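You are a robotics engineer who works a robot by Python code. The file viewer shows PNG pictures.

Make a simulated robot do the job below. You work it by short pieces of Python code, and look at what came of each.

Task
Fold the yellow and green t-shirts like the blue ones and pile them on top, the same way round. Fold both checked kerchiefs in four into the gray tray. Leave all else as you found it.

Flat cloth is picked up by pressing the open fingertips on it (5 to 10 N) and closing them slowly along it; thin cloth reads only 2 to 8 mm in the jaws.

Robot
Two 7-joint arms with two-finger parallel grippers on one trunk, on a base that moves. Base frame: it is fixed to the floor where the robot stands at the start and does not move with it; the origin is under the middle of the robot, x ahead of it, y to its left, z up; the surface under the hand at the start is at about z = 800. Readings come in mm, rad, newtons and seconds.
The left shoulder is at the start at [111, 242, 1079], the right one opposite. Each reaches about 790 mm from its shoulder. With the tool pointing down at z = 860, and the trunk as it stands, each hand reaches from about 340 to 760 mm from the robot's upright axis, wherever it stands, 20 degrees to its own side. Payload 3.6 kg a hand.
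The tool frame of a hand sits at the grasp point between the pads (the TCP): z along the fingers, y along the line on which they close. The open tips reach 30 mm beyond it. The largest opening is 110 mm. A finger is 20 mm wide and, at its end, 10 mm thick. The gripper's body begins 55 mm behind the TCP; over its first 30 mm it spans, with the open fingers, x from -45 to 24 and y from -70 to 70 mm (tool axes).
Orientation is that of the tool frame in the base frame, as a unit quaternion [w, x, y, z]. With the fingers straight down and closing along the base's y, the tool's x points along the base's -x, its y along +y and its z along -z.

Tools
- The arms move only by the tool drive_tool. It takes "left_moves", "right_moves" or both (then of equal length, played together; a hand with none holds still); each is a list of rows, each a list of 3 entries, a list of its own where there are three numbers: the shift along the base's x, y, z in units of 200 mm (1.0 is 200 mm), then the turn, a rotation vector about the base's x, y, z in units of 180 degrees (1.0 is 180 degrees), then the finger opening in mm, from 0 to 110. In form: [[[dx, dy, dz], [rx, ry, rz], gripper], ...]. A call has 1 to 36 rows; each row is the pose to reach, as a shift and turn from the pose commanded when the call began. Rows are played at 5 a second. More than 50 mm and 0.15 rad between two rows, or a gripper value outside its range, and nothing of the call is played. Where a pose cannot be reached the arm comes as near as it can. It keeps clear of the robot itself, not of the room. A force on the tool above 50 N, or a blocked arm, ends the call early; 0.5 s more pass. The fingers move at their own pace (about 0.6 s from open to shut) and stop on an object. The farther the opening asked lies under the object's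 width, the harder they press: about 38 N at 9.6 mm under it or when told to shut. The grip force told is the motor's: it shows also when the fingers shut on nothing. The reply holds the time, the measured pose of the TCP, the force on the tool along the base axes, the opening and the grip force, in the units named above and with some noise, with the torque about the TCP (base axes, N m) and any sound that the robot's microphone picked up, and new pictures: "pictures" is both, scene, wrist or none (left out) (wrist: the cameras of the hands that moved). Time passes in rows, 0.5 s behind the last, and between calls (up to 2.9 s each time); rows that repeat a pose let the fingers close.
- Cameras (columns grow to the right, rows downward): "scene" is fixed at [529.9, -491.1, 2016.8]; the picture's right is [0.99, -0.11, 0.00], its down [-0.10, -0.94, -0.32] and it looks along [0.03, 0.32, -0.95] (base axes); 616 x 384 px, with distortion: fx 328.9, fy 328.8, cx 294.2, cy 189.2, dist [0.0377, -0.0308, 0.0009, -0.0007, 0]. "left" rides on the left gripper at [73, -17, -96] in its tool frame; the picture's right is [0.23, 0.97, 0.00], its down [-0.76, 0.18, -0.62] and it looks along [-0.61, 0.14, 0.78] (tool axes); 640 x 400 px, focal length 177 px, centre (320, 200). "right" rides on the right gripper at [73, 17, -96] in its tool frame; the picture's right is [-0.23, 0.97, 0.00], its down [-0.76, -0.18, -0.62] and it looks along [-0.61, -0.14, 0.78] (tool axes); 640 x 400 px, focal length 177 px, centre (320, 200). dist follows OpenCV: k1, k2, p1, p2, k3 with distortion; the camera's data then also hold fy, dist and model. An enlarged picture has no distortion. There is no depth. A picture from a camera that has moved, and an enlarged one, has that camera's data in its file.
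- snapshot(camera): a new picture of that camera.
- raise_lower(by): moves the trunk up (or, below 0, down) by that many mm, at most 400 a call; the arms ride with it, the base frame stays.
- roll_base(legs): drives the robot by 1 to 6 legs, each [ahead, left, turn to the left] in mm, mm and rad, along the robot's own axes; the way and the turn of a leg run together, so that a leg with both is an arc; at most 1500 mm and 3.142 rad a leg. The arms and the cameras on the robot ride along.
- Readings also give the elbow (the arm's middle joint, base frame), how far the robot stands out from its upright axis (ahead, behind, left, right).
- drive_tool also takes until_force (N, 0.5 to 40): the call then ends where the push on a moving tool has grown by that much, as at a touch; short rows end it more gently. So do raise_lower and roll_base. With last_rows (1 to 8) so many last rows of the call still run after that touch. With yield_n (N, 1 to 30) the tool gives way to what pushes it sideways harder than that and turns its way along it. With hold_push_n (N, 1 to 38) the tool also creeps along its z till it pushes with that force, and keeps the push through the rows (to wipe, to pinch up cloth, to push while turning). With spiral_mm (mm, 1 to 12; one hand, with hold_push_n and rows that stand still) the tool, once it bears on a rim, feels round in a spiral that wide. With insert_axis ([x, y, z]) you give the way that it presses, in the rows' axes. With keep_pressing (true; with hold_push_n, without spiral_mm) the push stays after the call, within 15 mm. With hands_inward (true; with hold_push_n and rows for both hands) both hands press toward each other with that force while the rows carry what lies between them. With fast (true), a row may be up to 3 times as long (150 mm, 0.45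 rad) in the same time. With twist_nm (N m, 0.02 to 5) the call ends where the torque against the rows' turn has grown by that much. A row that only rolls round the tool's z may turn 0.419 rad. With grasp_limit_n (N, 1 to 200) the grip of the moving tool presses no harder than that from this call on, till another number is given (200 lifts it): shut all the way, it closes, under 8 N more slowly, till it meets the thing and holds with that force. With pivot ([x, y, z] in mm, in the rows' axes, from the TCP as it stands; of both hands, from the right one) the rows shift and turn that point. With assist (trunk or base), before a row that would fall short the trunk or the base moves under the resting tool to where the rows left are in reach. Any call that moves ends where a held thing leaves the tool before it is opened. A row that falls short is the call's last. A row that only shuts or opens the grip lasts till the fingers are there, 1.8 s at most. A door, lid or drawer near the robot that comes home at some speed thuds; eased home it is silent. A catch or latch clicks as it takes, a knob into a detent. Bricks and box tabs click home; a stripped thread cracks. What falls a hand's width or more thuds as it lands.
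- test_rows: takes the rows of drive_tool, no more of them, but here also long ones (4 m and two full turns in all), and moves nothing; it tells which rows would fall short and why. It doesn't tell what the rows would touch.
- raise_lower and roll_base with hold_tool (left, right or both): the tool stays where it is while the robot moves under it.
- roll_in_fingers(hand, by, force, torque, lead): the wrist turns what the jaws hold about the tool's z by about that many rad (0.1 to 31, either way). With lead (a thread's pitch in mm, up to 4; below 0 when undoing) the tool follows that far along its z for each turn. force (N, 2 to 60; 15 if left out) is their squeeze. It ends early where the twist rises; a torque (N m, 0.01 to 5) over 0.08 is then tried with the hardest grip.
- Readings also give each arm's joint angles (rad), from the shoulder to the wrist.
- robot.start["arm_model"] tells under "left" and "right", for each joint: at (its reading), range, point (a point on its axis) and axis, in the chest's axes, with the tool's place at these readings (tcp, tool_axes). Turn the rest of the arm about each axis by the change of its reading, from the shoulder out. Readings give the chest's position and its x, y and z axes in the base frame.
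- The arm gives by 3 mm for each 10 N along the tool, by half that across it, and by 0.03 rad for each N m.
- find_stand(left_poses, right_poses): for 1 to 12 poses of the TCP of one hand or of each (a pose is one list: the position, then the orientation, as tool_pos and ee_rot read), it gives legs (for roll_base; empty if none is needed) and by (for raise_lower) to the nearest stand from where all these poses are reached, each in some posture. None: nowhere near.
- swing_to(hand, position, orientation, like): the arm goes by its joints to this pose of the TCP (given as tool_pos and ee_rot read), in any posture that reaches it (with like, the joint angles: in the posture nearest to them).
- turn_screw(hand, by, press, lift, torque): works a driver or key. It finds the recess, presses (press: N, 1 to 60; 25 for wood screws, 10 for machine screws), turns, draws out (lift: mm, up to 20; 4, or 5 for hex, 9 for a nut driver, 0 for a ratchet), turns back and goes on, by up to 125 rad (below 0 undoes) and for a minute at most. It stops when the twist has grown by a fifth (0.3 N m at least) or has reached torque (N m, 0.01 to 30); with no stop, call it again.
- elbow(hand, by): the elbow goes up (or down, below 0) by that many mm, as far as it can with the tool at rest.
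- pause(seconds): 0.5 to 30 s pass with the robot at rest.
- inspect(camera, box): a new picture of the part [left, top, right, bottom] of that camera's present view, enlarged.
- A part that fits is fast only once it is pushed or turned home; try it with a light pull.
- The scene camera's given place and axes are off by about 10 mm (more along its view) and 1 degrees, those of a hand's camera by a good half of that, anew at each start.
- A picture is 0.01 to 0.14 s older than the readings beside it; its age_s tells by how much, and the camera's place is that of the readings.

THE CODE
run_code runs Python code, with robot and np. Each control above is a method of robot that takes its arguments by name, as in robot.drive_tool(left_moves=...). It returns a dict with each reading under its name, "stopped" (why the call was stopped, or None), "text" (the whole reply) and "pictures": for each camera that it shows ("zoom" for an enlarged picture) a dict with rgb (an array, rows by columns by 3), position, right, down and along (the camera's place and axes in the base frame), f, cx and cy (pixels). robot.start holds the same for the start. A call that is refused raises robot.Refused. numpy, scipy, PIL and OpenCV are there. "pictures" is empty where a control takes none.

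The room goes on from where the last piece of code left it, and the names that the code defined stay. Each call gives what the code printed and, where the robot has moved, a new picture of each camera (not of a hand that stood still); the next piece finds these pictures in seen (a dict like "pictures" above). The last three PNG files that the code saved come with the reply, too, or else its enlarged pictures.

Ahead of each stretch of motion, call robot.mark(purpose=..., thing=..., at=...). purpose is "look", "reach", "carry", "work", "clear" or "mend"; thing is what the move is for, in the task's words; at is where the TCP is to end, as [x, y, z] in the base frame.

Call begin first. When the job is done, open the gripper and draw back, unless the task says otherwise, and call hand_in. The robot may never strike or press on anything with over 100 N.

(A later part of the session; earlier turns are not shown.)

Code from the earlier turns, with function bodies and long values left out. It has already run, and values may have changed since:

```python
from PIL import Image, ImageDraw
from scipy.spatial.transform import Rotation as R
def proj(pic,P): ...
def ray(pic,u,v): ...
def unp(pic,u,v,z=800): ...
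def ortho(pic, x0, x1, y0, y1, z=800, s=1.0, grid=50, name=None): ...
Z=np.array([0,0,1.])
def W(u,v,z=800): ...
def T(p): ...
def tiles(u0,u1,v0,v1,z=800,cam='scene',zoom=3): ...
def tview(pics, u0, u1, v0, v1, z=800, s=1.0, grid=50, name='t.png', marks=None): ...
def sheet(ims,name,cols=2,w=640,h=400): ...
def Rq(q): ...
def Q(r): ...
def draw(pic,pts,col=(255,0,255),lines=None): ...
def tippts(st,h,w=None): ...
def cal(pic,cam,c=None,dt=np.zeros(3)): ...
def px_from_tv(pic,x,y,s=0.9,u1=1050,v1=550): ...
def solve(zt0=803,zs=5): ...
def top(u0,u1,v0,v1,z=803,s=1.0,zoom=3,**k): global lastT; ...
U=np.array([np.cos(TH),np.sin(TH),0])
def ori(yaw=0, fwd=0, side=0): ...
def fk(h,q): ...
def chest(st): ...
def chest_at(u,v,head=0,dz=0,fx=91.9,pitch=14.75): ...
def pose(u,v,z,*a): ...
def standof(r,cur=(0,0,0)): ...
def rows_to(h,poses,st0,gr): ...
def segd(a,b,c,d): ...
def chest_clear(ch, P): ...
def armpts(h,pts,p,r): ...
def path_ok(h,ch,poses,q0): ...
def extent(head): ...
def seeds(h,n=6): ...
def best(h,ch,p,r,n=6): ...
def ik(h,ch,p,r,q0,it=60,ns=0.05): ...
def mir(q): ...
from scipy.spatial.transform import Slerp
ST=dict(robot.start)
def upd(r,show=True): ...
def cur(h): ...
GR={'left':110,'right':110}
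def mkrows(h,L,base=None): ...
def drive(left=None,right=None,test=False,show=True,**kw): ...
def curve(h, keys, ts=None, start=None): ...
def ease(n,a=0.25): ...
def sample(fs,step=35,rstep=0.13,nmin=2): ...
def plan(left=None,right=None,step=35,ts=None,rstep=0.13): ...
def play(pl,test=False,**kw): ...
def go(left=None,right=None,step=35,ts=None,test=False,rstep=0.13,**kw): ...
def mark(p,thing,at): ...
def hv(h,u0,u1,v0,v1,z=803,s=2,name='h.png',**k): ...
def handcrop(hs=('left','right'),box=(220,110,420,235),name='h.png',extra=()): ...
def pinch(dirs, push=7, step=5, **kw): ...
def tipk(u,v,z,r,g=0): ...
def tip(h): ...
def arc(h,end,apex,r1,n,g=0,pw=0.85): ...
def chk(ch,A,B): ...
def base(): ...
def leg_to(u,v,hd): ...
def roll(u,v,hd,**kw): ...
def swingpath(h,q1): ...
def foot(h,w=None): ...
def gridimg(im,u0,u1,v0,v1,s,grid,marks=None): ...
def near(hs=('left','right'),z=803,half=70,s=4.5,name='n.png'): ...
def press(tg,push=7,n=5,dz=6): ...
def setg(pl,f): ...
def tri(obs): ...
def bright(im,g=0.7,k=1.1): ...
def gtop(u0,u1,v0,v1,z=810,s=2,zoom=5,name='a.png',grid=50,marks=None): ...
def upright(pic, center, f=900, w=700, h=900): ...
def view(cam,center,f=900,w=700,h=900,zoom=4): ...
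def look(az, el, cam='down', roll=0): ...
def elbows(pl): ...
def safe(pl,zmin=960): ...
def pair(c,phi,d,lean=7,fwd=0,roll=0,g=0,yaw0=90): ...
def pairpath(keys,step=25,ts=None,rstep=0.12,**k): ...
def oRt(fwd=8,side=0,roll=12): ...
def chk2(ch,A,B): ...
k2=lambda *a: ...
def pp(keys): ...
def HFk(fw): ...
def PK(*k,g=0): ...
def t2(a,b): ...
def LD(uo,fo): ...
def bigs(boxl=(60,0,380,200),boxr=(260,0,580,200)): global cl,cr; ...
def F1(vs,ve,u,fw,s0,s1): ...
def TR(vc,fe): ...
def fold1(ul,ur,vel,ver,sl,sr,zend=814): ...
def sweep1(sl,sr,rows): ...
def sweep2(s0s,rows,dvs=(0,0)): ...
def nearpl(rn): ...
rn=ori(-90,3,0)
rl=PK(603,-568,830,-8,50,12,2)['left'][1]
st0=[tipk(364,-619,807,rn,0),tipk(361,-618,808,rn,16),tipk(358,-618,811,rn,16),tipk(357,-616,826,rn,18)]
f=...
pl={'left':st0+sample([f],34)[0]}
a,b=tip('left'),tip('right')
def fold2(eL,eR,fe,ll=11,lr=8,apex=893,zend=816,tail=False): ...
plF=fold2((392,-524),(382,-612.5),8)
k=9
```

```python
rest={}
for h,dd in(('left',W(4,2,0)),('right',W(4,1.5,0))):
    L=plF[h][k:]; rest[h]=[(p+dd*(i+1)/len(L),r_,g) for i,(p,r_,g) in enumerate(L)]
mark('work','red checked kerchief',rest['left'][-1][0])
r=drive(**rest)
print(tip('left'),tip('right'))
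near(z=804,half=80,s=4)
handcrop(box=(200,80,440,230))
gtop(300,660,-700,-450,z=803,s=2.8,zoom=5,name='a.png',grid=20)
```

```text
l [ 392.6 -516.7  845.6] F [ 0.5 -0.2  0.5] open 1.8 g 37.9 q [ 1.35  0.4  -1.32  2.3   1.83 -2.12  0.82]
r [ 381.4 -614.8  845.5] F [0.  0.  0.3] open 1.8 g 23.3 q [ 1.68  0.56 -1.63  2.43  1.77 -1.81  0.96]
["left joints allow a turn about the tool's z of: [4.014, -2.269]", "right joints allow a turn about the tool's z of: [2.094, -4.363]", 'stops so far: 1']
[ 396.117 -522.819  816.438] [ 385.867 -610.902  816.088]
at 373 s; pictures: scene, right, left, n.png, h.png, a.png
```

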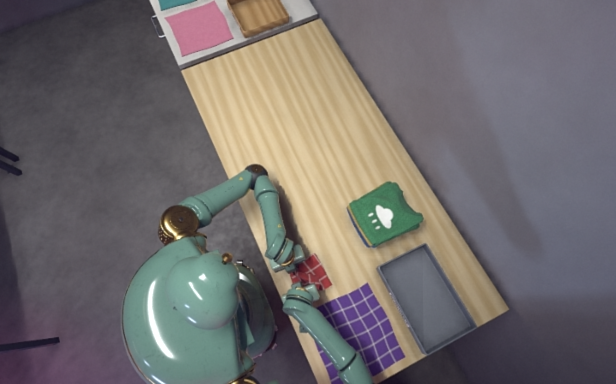

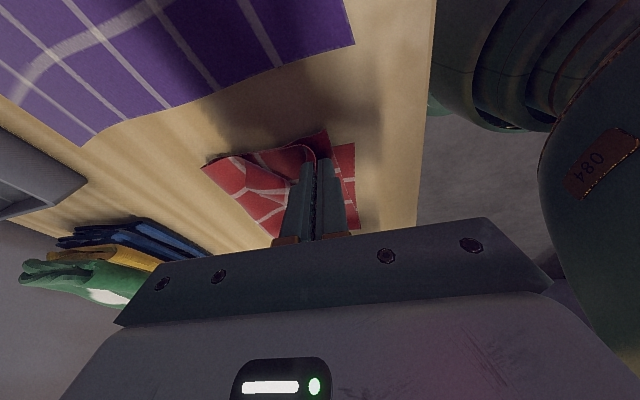

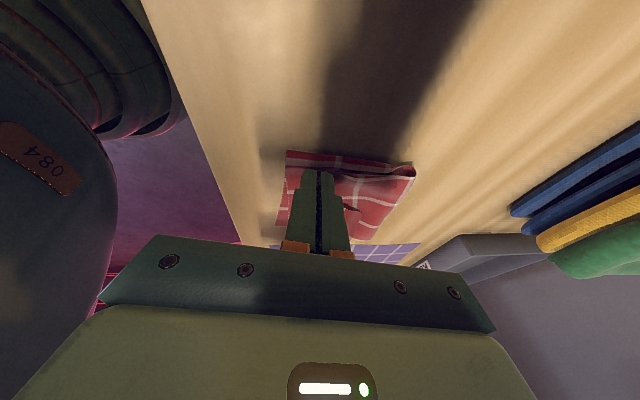

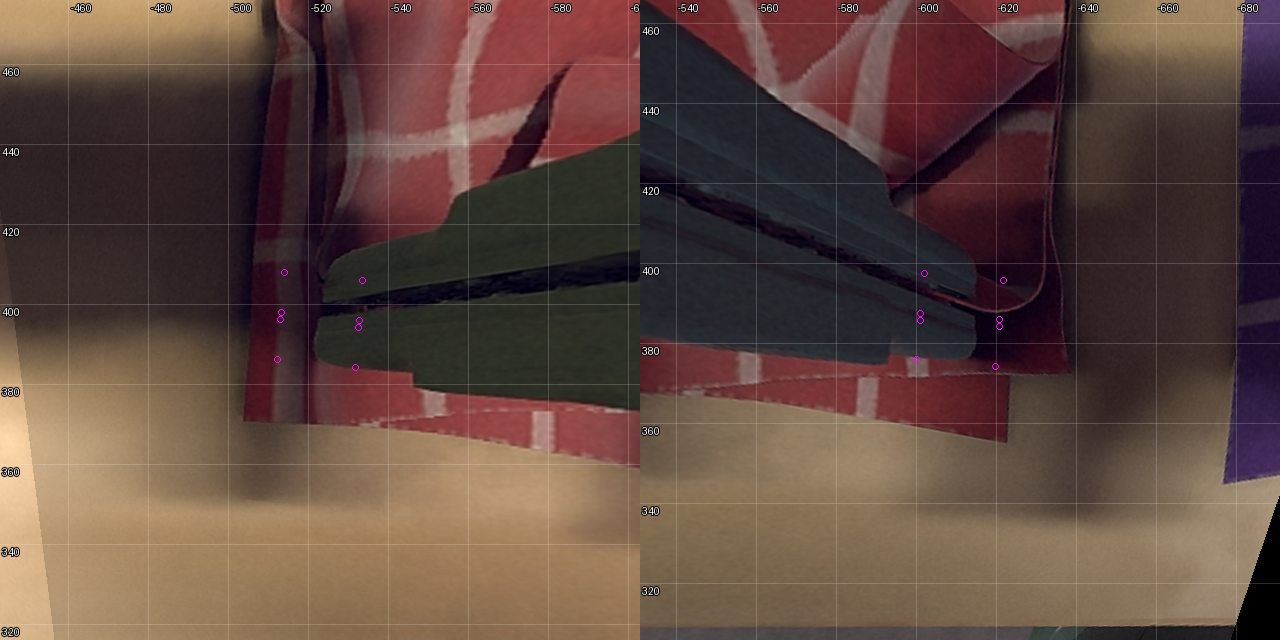

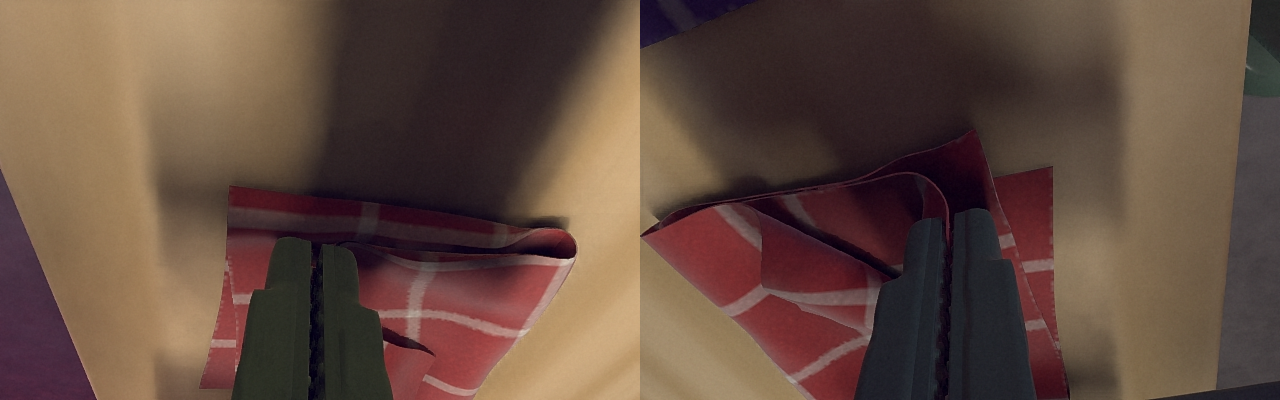

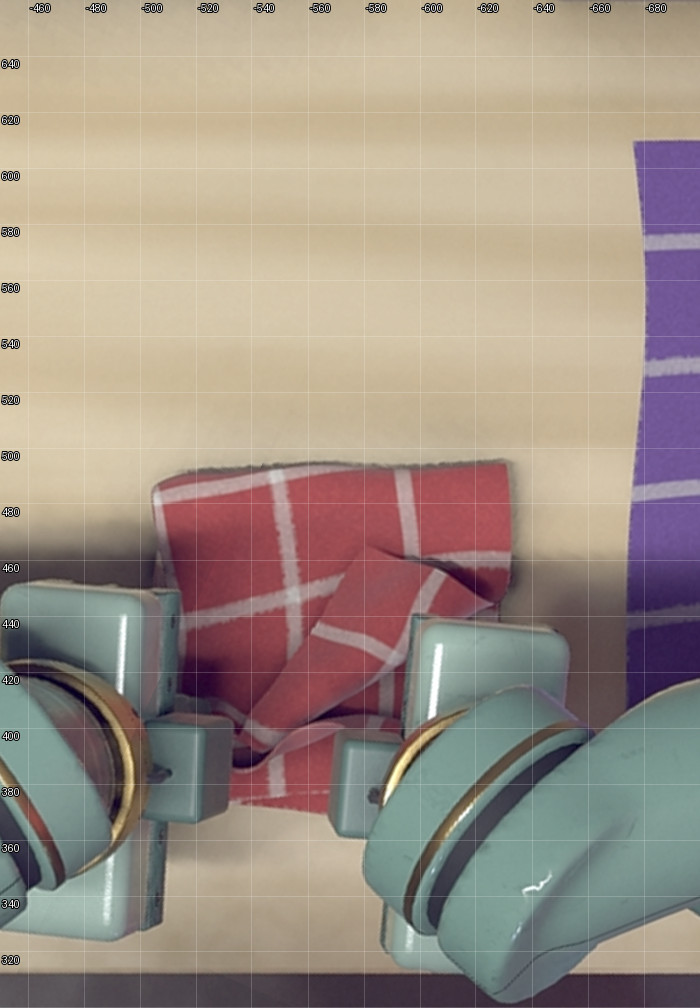

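```python
def sweepU(rows,fe0,leans,phi=-5):
    out={}
    for h,yaw,lean in(('left',-90,-leans[0]),('right',90,leans[1])):
        t=tip(h); L=[]
        for du,zf,fr,g in rows:
            r_=R.from_rotvec(Z*np.radians(phi))*ori(yaw,fe0*fr,lean); y=r_.apply([0,1,0]); y=y*np.sign(y@U)
            p=W(t[0]+1+du,t[1],zf)-y*max(g,2)/2
            L.append((p-r_.apply([0,0,30]),r_,g))
        out[h]=L
    return out
s_=sweepU([(0,816,0.8,14),(-1,816,0.5,14),(-8,815,0.2,14),(-17,815,0,14),(-24,820,-0.2,14),(-26,840,-0.3,16)],8,(11,8))
rD=ori(90+25,-2,2)
fl=curve('left',[tipk(395,-500,872,ori(-93,0,-11),20),tipk(465,-465,880,ori(-90,0,-11),26)],ts=[0.35,1],start=s_['left'][-1])
fr=curve('right',[tipk(385,-608,865,ori(92,-2,6),18),tipk(440,-596,858,ori(108,-2,3),20),tipk(455,-592,832,rD,20)],ts=[0.3,0.75,1],start=s_['right'][-1])
o=sample([fl,fr],30,0.13)
pl={'left':s_['left']+o[0],'right':s_['right']+o[1]}
if safe(pl,930):
    mark('mend','red checked kerchief',pl['right'][-1][0])
    r=play(pl)
    near(z=810,half=90,s=3.5)
    handcrop(box=(200,80,440,230))
    gtop(300,660,-700,-450,z=808,s=2.8,zoom=5,name='a.png',grid=20)
    print(tip('right'))
```

```text
test: every row is in reach
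left lowest elbow [ 402. -203.  948.] end q [ 1.5   0.56 -1.15  2.08  2.21 -2.14  0.62]
right lowest elbow [ 408. -926. 1032.] end q [ 1.67  0.43 -1.49  1.99  2.12 -1.96  0.18]
l [ 464.9 -459.5  909.5] F [-0.  -0.1  0.4] open 25.8 g 0.1 q [ 1.51  0.56 -1.15  2.08  2.22 -2.14  0.62]
r [ 455.6 -593.3  861.6] F [-0.  -0.3 -0.2] open 19.8 g 0.1 q [ 1.68  0.43 -1.5   1.99  2.12 -1.96  0.19]
["left joints allow a turn about the tool's z of: [4.014, -3.491]", "right joints allow a turn about the tool's z of: [3.84, -3.665]", 'stops so far: 1']
[ 454.564 -592.167  831.638]
at 375 s; pictures: scene, right, left, n.png, h.png, a.png
```

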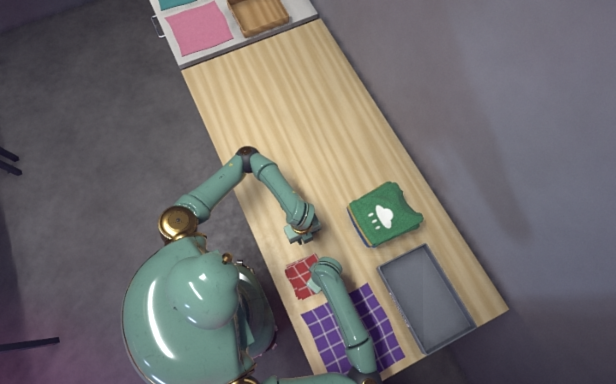

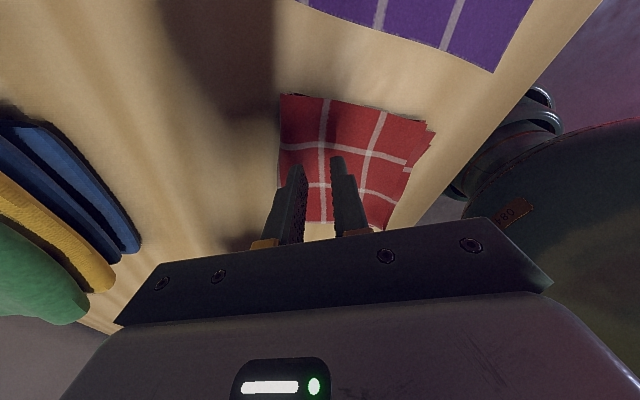

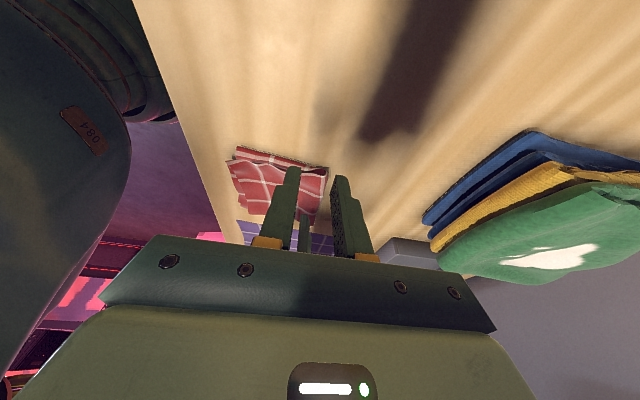

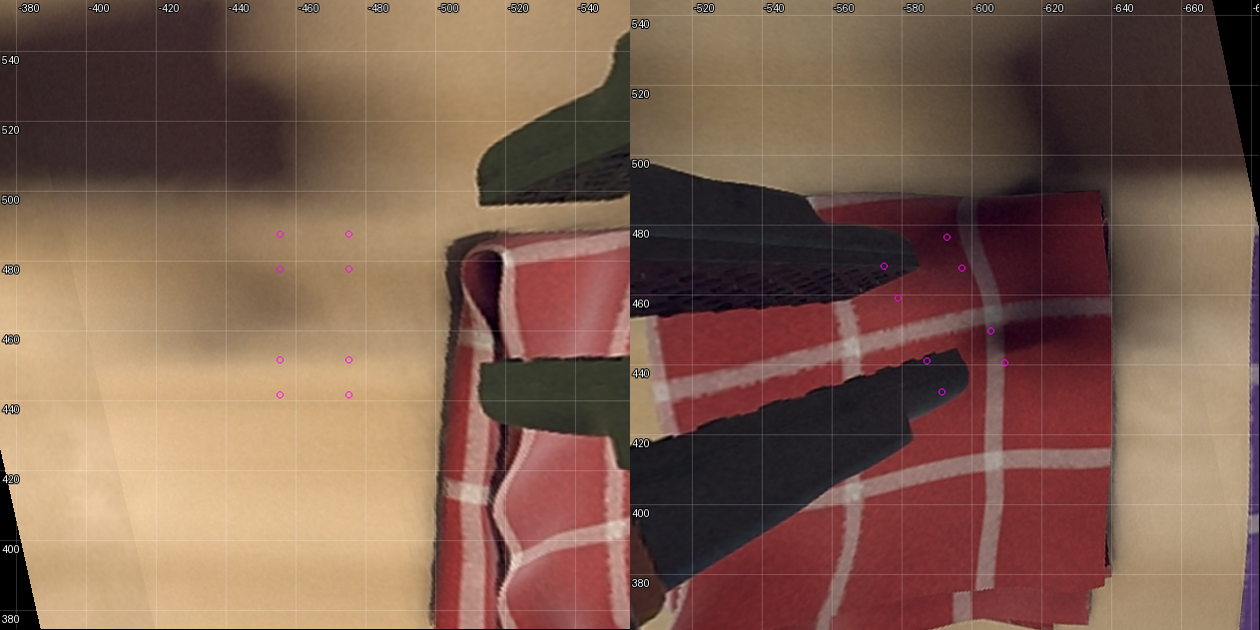

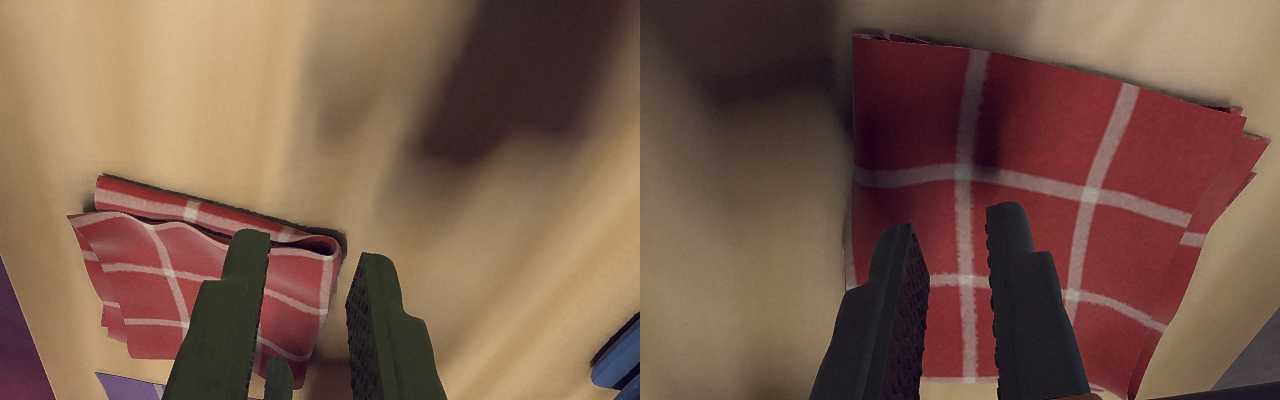

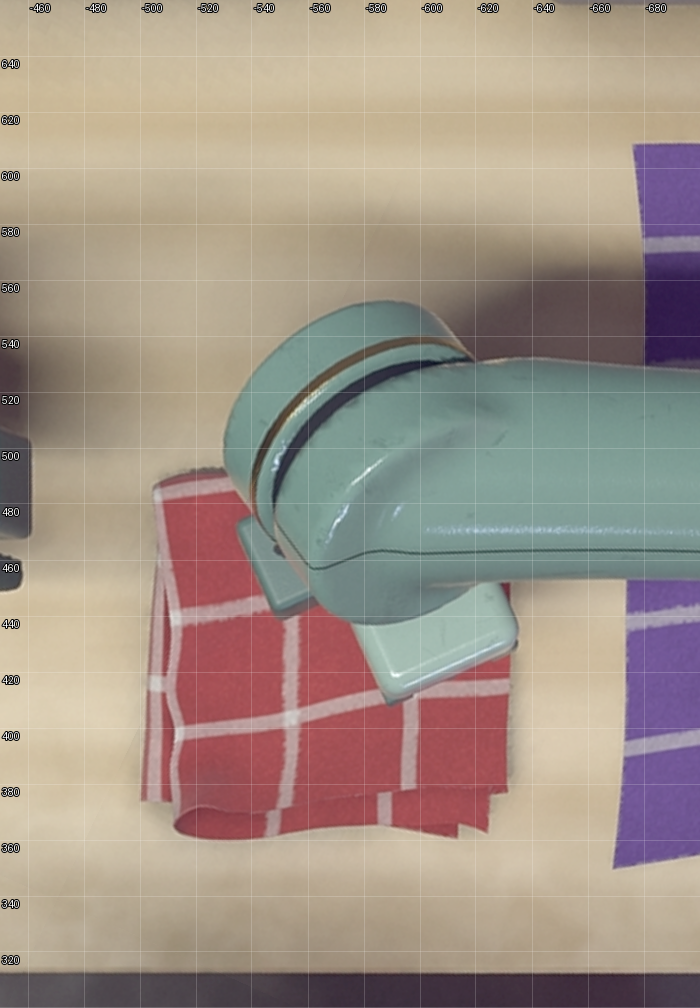

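```python
def TR(vc,fo=48,fe=20,uo=838): return pp([(640,vc,985,0,52,10,25),(760,vc,975,0,52,10,40),(uo,vc,935,0,52,10,fo),(uo-5,vc,905,0,52,10,fo),(790,vc,893,0,52,10,42),(735,vc,852,0,52,10,30),(705,vc,818,0,52,10,fe),(685,vc,850,0,52,10,fe)])
for u0 in (23,40):
    print(u0,[(v0,vc,chk2(chest_at(u0,v0,0),*TR(vc))) for v0,vc in ((-837,-736),(-780,-736),(-837,-877))])
HP=PK(478,-571,828,0,51,10,-4,g=30)
pl=plan(left=[tipk(474,-505,858,HP['left'][1],30),HP['left']],right=[tipk(472,-616,838,ori(97,-3,8),28),HP['right']],ts=[0.6,1],step=25)
if safe(pl,930):
    mark('reach','red checked kerchief',HP['left'][0])
    r=play(pl)
    near(z=806,half=70,s=4.5)
```

```text
23 [(-837, -736, '  0,  0 c121 d113'), (-780, -736, '  0,  0 c153 d113'), (-837, -877, '  0,  0 c154 d113')]
40 [(-837, -736, '  0,  0 c135 d113'), (-780, -736, '  0,  0 c156 d113'), (-837, -877, '  0,  0 c155 d113')]
test: every row is in reach
left lowest elbow [ 414. -214.  968.] end q [ 1.42  0.36 -1.2   1.87  2.08 -2.12  0.56]
right lowest elbow [ 403. -934. 1026.] end q [ 1.62  0.6  -1.44  1.97  2.09 -1.8   0.34]
l [ 480.1 -514.7  856.9] F [0.  0.1 0.4] open 28.8 g 0.1 q [ 1.41  0.36 -1.2   1.87  2.07 -2.12  0.57]
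r [ 480.2 -627.2  857.8] F [-0.1 -0.3  0.1] open 30.8 g 0.0 q [ 1.63  0.6  -1.45  1.97  2.09 -1.8   0.35]
["left joints allow a turn about the tool's z of: [4.014, -3.491]", "right joints allow a turn about the tool's z of: [3.491, -3.84]", 'stops so far: 1']
at 377 s; pictures: scene, right, left, n.png
```

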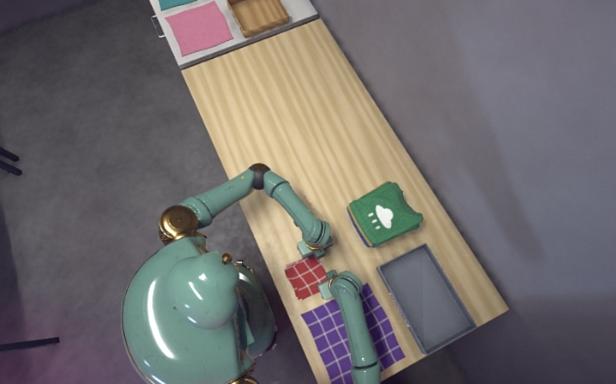

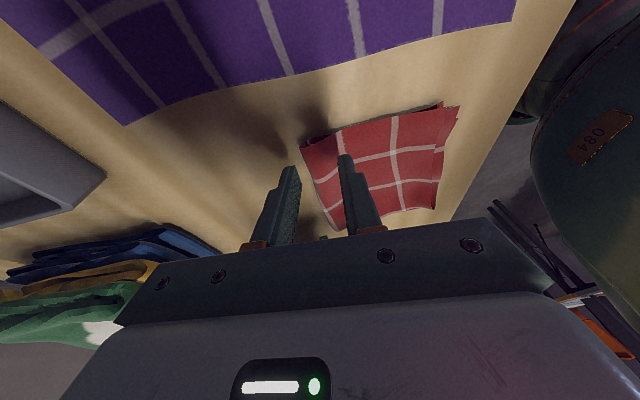

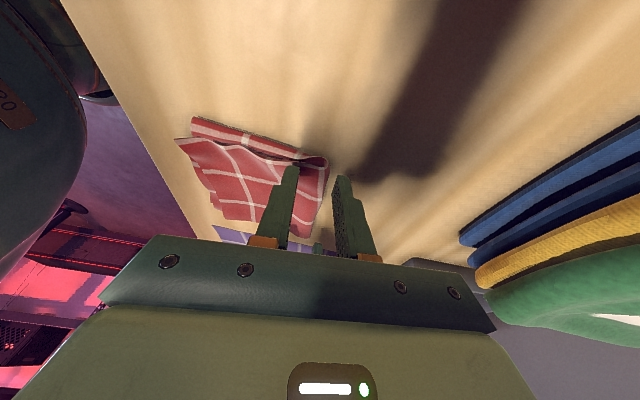

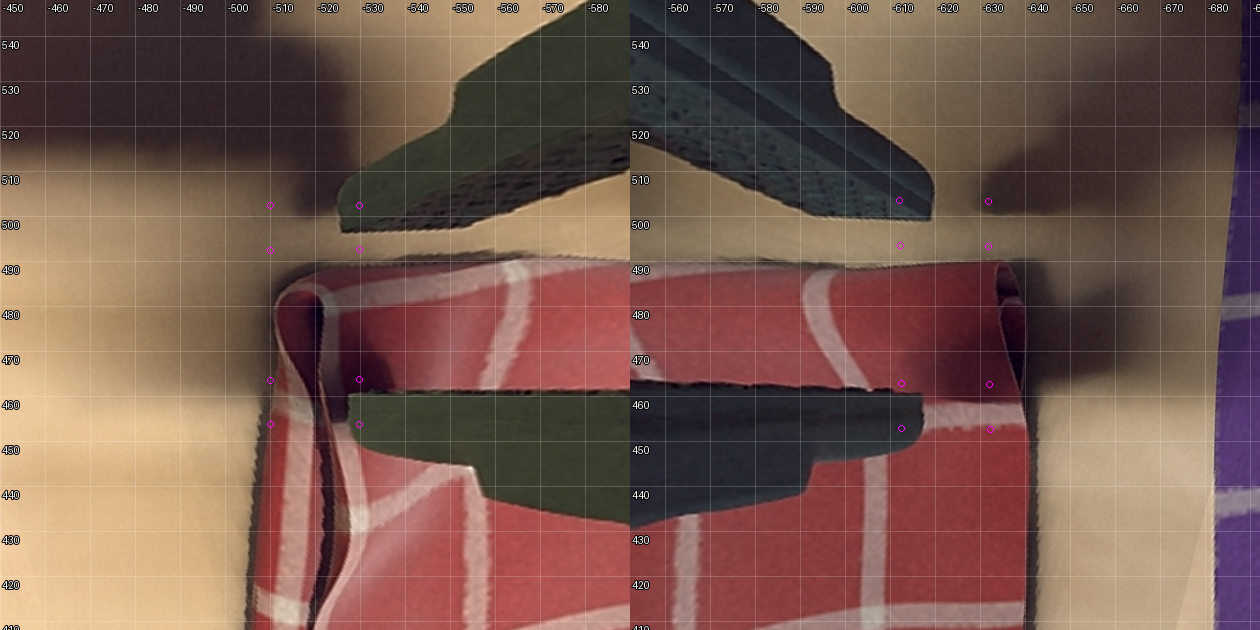

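```python
GR['left']=29;GR['right']=31
rl,rr=HP['left'][1],HP['right'][1]
mark('reach','red checked kerchief',W(478,-517,831))
r=press({'left':(476,-523,801,rl),'right':(477,-623,801,rr)},push=7)
print(tip('left'),tip('right'))
mark('work','red checked kerchief',W(465,-517,831))
r=pinch({'left':-U,'right':-U},push=7,step=4)
print(tip('left'),tip('right'))
handcrop(box=(230,110,400,216))
```

```text
l [ 477.  -519.1  830.4] F [-1.6  1.3  7.3] open 28.5 g 0.1 q [ 1.35  0.35 -1.22  1.86  1.99 -2.09  0.54]
r [ 479.3 -627.2  831.1] F [ 1.1 -2.   7. ] open 30.8 g 0.0 q [ 1.57  0.6  -1.46  1.96  2.01 -1.77  0.32]
["left joints allow a turn about the tool's z of: [3.84, -2.618]", "right joints allow a turn about the tool's z of: [3.316, -3.84]", 'stops so far: 1']
[ 475.024 -524.16   800.897] [ 477.27  -622.073  801.604]
l [ 465.  -519.7  830.8] F [ 1.6 -0.6  6.8] open 2.8 g 37.8 q [ 1.35  0.36 -1.23  1.9   1.99 -2.08  0.57]
r [ 465.5 -626.9  831.7] F [1.5 0.  6.5] open 7.5 g 28.8 q [ 1.56  0.61 -1.46  2.02  1.99 -1.75  0.35]
["left joints allow a turn about the tool's z of: [3.84, -2.618]", "right joints allow a turn about the tool's z of: [2.793, -3.84]", 'stops so far: 1']
[ 463.012 -525.012  801.353] [ 463.671 -621.541  802.241]
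at 381 s; pictures: scene, right, left, h.png
```

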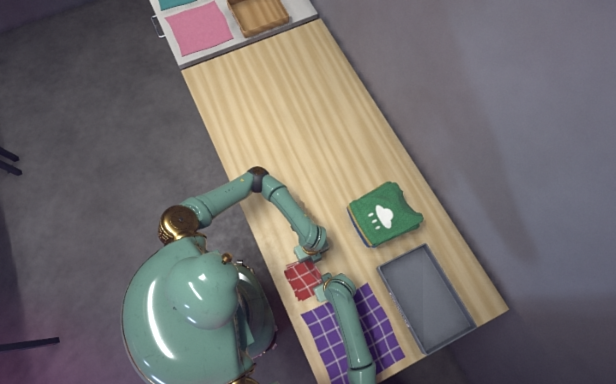

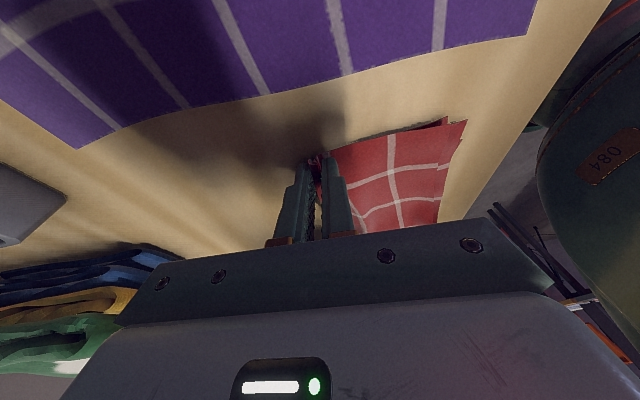

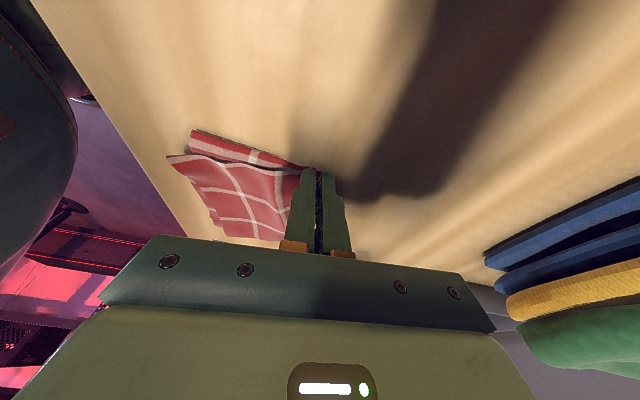

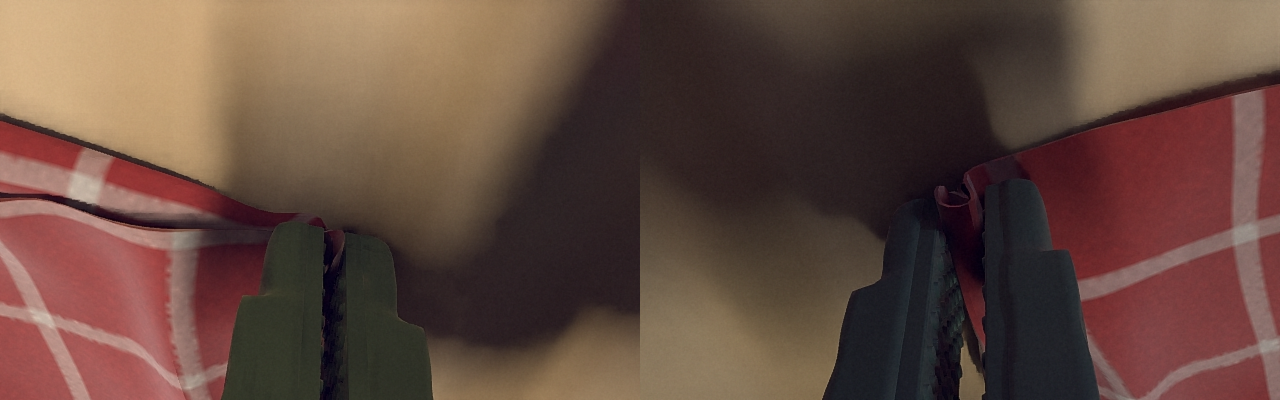

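```python
c0=(tip('left')+tip('right'))/2
pl=pairpath([(*c0,0.3,48.4,10,-4),(458,-573,840,0,48.6,10,-2),(462,-573,895,0,48.6,10,5),(500,-573,950,0,48.6,10,14),(575,-573,985,0,48.6,10,24)],step=24)
if safe(pl,930):
    mark('carry','red checked kerchief',pl['left'][-1][0])
    r=play(pl)
    handcrop(box=(200,60,440,210))
    a=robot.inspect(camera='scene',box=[290,220,410,295])['pictures']['zoom']
    Image.fromarray(bright(a['rgb'],0.75,1.0)).save('a.png')
```

```text
test: every row is in reach
left lowest elbow [ 409. -214.  955.] end q [ 1.72  0.31 -1.11  1.83  1.96 -2.23  0.59]
right lowest elbow [ 398. -938. 1016.] end q [ 1.91  0.57 -1.32  1.94  1.97 -1.9   0.39]
l [ 562.6 -519.4 1009.3] F [ 0.1 -2.4  0. ] open 2.5 g 38.1 q [ 1.73  0.31 -1.12  1.83  1.96 -2.22  0.59]
r [ 562.8 -626.2 1009.7] F [-0.4  2.6 -0.3] open 3.2 g 11.8 q [ 1.92  0.57 -1.34  1.94  1.97 -1.88  0.39]
["left joints allow a turn about the tool's z of: [3.84, -2.618]", "right joints allow a turn about the tool's z of: [2.793, -3.84]", 'stops so far: 1']
at 384 s; pictures: scene, right, left, h.png, a.png
```

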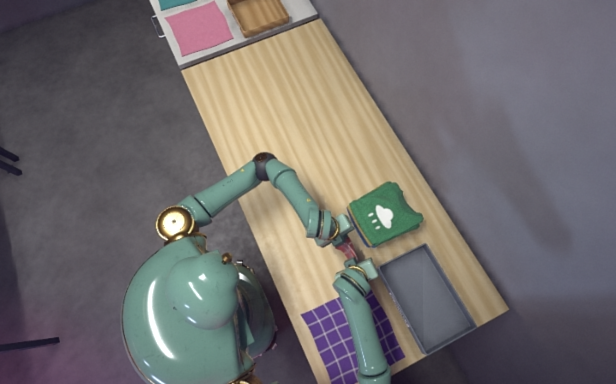

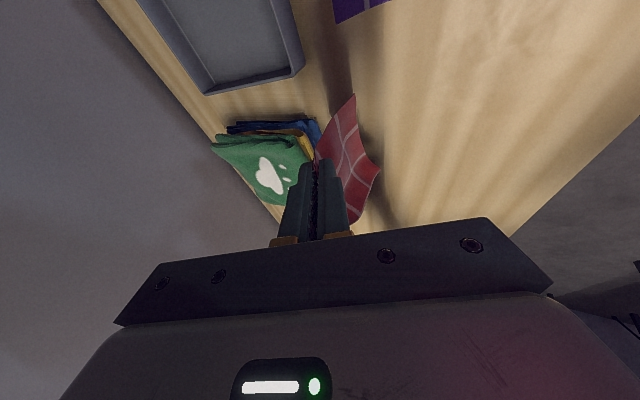

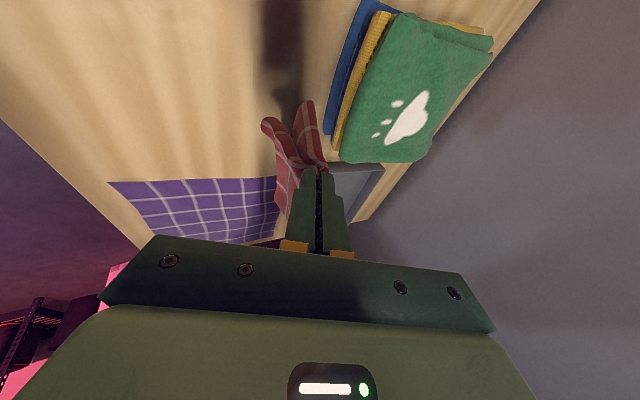

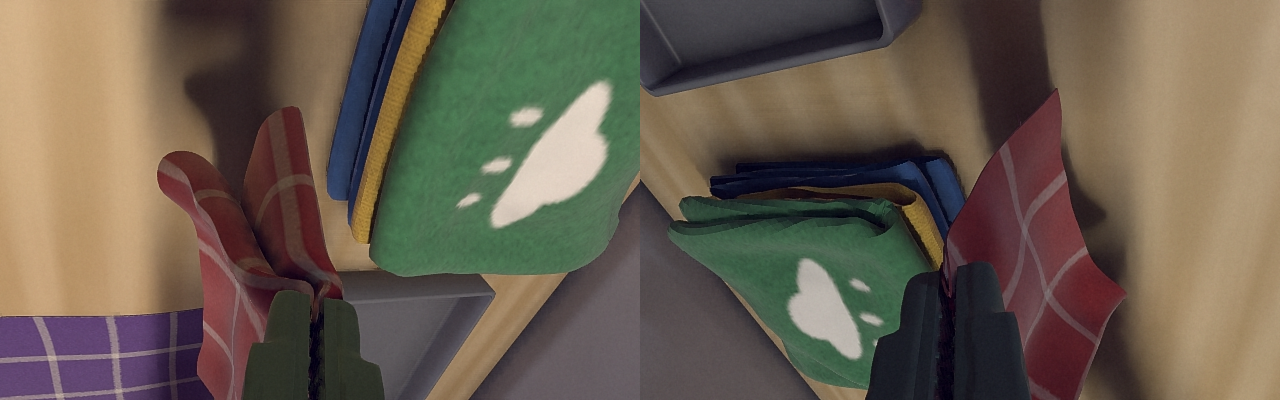

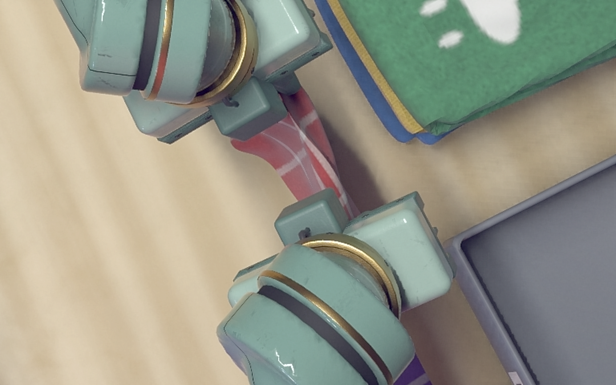

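```python
mark('carry','red checked kerchief',W(566,-682,1010))
r=roll(26,-703,0)
print(r['stopped'],tip('left'),tip('right'))
pl_=cal(robot.snapshot(camera='left')['pictures']['left'],'left')
pr_=cal(robot.snapshot(camera='right')['pictures']['right'],'right')
b=(620,900,-980,-620)
sheet([gridimg(bright(tview([pl_],*b,845,1.8,name=None),0.6,1.0),*b,1.8,20,None),gridimg(bright(tview([pr_],*b,845,1.8,name=None),0.6,1.0),*b,1.8,20,None)],'b.png',w=648,h=504)
bigs((200,60,440,210),(200,60,440,210))
```

```text
STOPPED: stopped in leg 1: the robot was blocked (the scanner: something stands in an arm's way); the commanded pose is now the measured one
l [ 565.  -656.6 1008.4] F [ 0.3 -2.8  0.5] open 2.5 g 37.8 q [ 1.72  0.31 -1.12  1.83  1.96 -2.22  0.59]
r [ 565.4 -763.2 1009.4] F [ 0.   2.2 -0.3] open 3.2 g 11.3 q [ 1.92  0.57 -1.34  1.94  1.97 -1.88  0.39]
['stops so far: 2', "stopped in leg 1: the robot was blocked (the scanner: something stands in an arm's way); the commanded pose is now the measured one"]
base [  25.3 -678.6    0.2] chest [ 118. -679. 1084.]
stopped in leg 1: the robot was blocked (the scanner: something stands in an arm's way); the commanded pose is now the measured one [ 576.991 -661.471  981.346] [ 577.369 -758.148  982.367]
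at 390 s; pictures: scene, right, left, a.png, b.png
```

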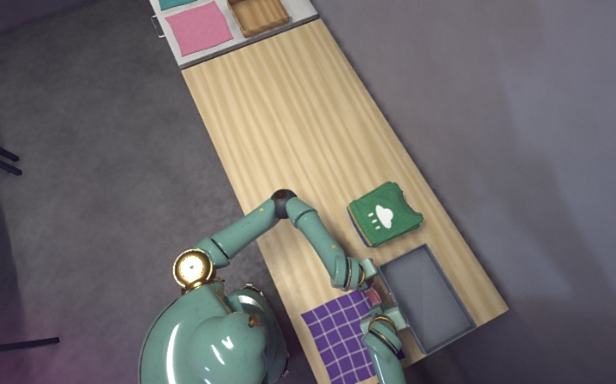

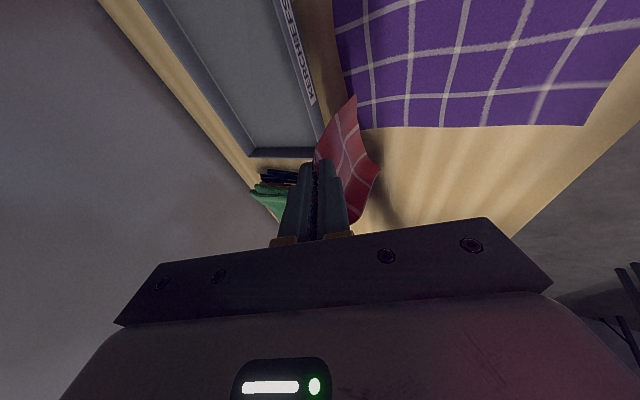

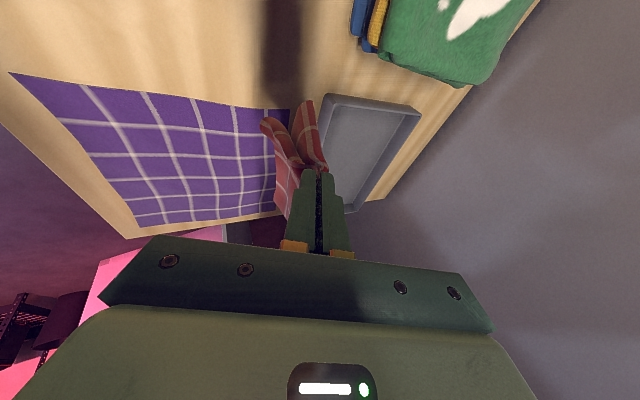

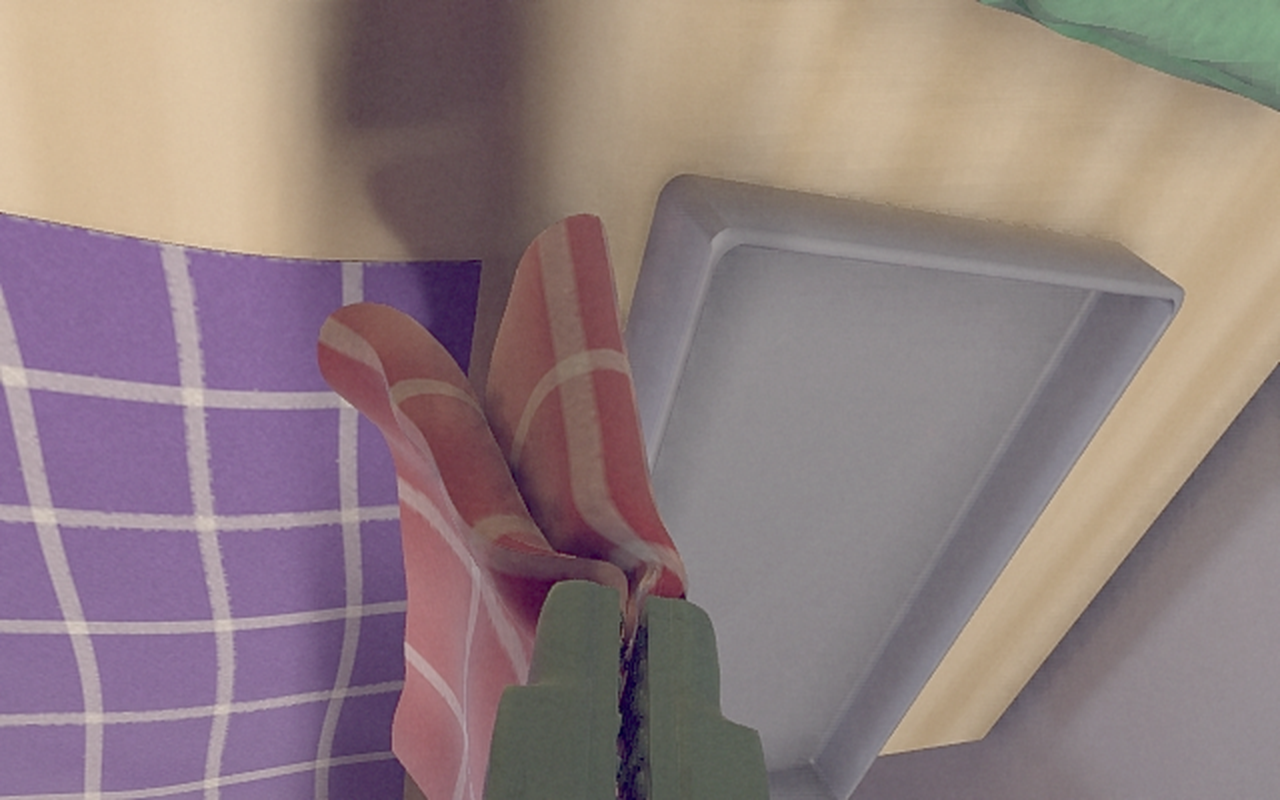

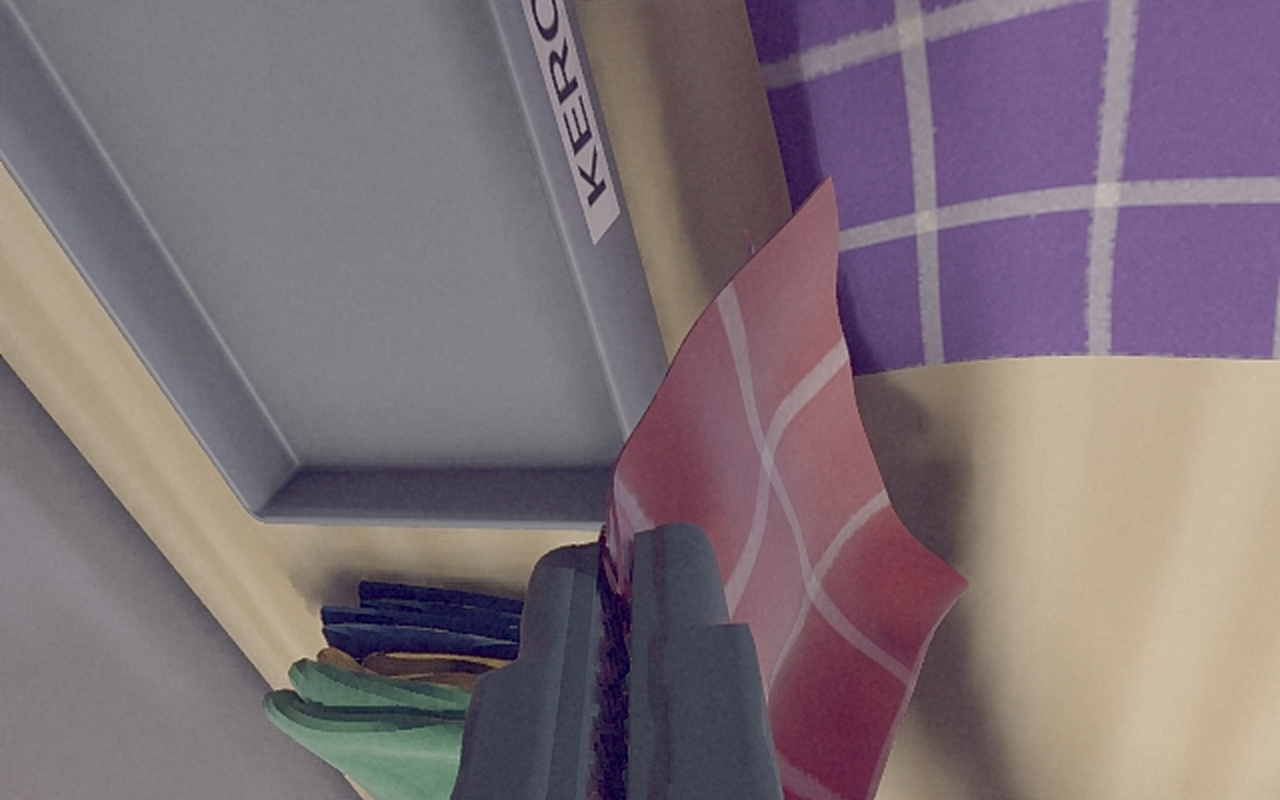

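```python
print(r['text'])
print('elbows',T(ST['left_elbow']).round(),T(ST['right_elbow']).round(),ST['stands out'])
z1=robot.inspect(camera='left',box=[0,190,336,400])['pictures']['zoom']
Image.fromarray(bright(z1['rgb'],0.55,1.0)).resize((1280,800),Image.LANCZOS).save('a.png')
p=robot.snapshot(camera='scene')['pictures']['scene']
Image.fromarray(bright(p['rgb'],0.6,1.0)).resize((1232,768),Image.LANCZOS).save('b.png')
```

```text
time_s: 390.0
left_tool_pos: [747.2, -438.2, 1008.4]
left_ee_rot: [0.187, 0.568, 0.793, 0.119]
left_ft_force: [1.2, -2.5, 0.5]
left_moment: [-0.03, 0.06, 0.02]
left_opening: 2.5
left_grip_force: 37.8
left_joint angles: [1.724, 0.311, -1.122, 1.834, 1.962, -2.218, 0.588]
left_elbow: [536.0, -203.8, 1061.0]
right_tool_pos: [782.1, -538.9, 1009.4]
right_ee_rot: [-0.217, 0.793, -0.568, 0.049]
right_ft_force: [-0.7, 2.1, -0.3]
right_moment: [0.08, 0.01, 0.05]
right_opening: 3.2
right_grip_force: 11.3
right_joint angles: [1.92, 0.572, -1.344, 1.943, 1.97, -1.876, 0.389]
right_elbow: [735.0, -875.0, 1110.9]
trunk travel left (down, up): [-197.0, 566.0]
robot x, y, heading: [243.7, -633.8, 0.334]
stands out: [570.0, 320.0, 380.0, 460.0]
chest position: [331.3, -603.8, 1084.1]
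chest axes: [[0.9147, 0.3135, -0.255], [-0.3242, 0.946, 0.0], [0.2412, 0.0826, 0.967]]
stops so far: 2
stopped in leg 1: the robot was blocked (the scanner: something stands in an arm's way); the commanded pose is now the measured one
elbows [ 441. -366. 1061.] [  412. -1066.  1111.] [570.0, 320.0, 380.0, 460.0]
at 390 s; pictures: a.png, b.png
```

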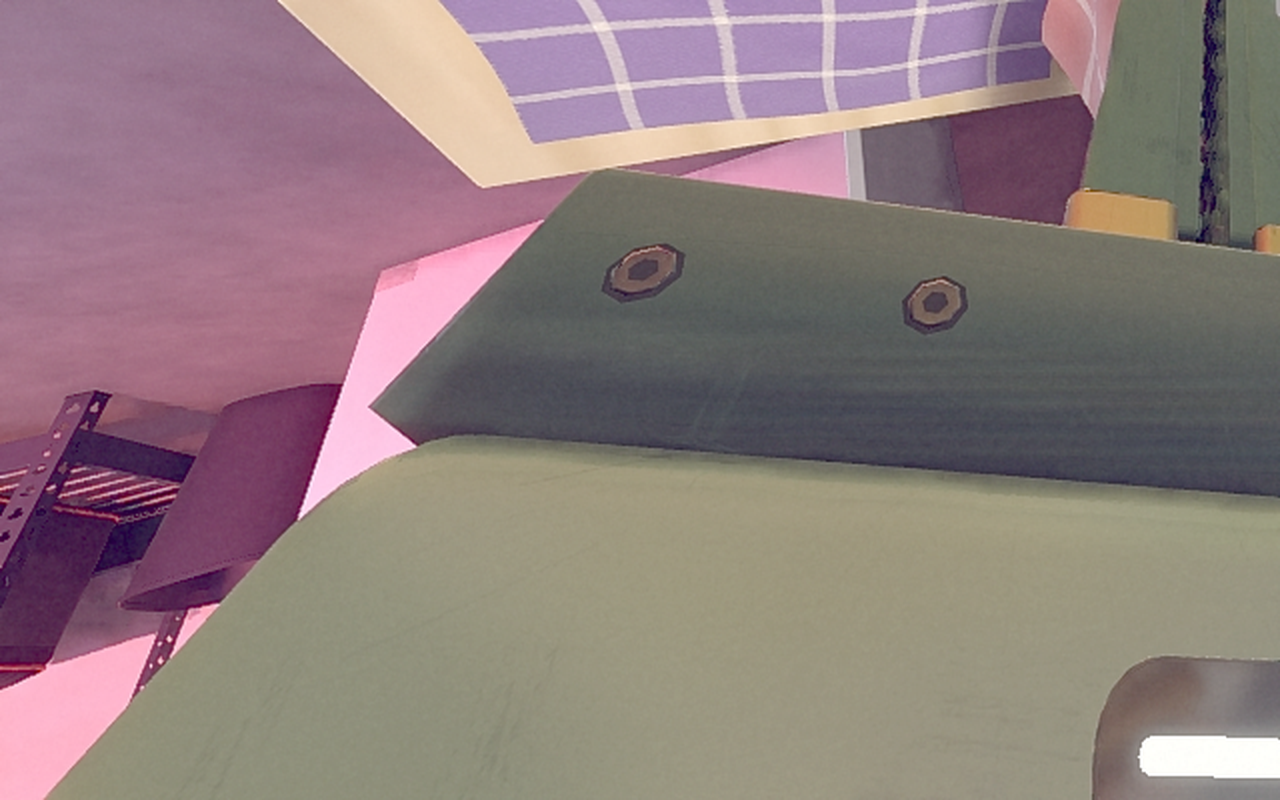

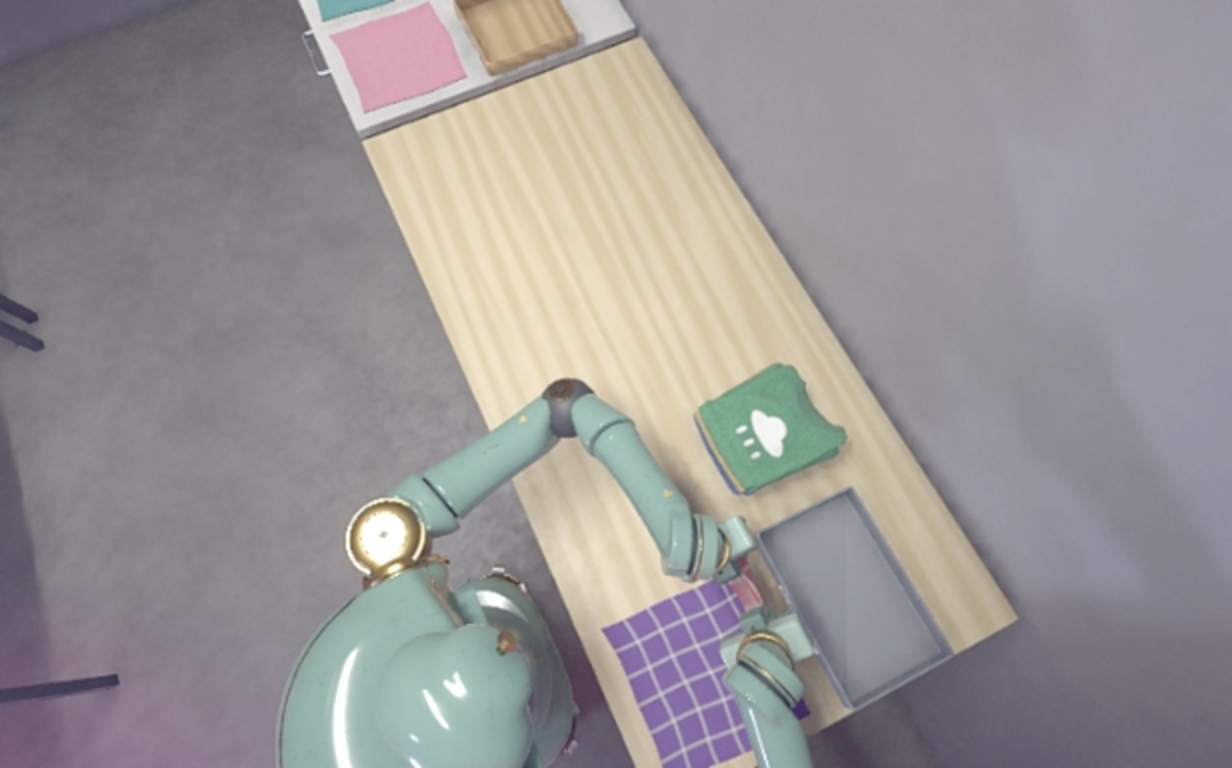

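```python
c1=cal(z1,'left')
for px in ((383,270),(545,220),(690,173),(840,132),(95,393),(230,405),(335,385)):
    print(px,T(unp(c1,px[0]/2,px[1]/2,0)).round())
print('cam',T(c1['position']).round())
for px in ((300,520),(850,131),(856,199),(948,120),(962,210)):
    d=T(ray(c1,px[0]/2,px[1]/2)); print(px,d.round(3),'az',np.degrees(np.arctan2(d[1],d[0])).round(1))
q=view('left',W(300,-1600,300),f=500,w=1100,h=800,zoom=3)
Image.fromarray(q['rgb']).save('a.png')
```

```text
(383, 270) [ -553. -2399.     0.]
(545, 220) [ -257. -2312.     0.]
(690, 173) [   32. -2219.     0.]
(840, 132) [  351. -2147.     0.]
(95, 393) [-1110. -2682.     0.]
(230, 405) [-1032. -2890.     0.]
(335, 385) [ -871. -2914.     0.]
cam [ 517. -568. 1074.]
(300, 520) [-0.484 -0.831 -0.273] az -120.2
(850, 131) [-0.075 -0.825 -0.56 ] az -95.2
(856, 199) [-0.078 -0.871 -0.486] az -95.1
(948, 120) [ 0.043 -0.83  -0.556] az -87.1
(962, 210) [ 0.045 -0.892 -0.45 ] az -87.1
at 390 s; pictures: a.png
```

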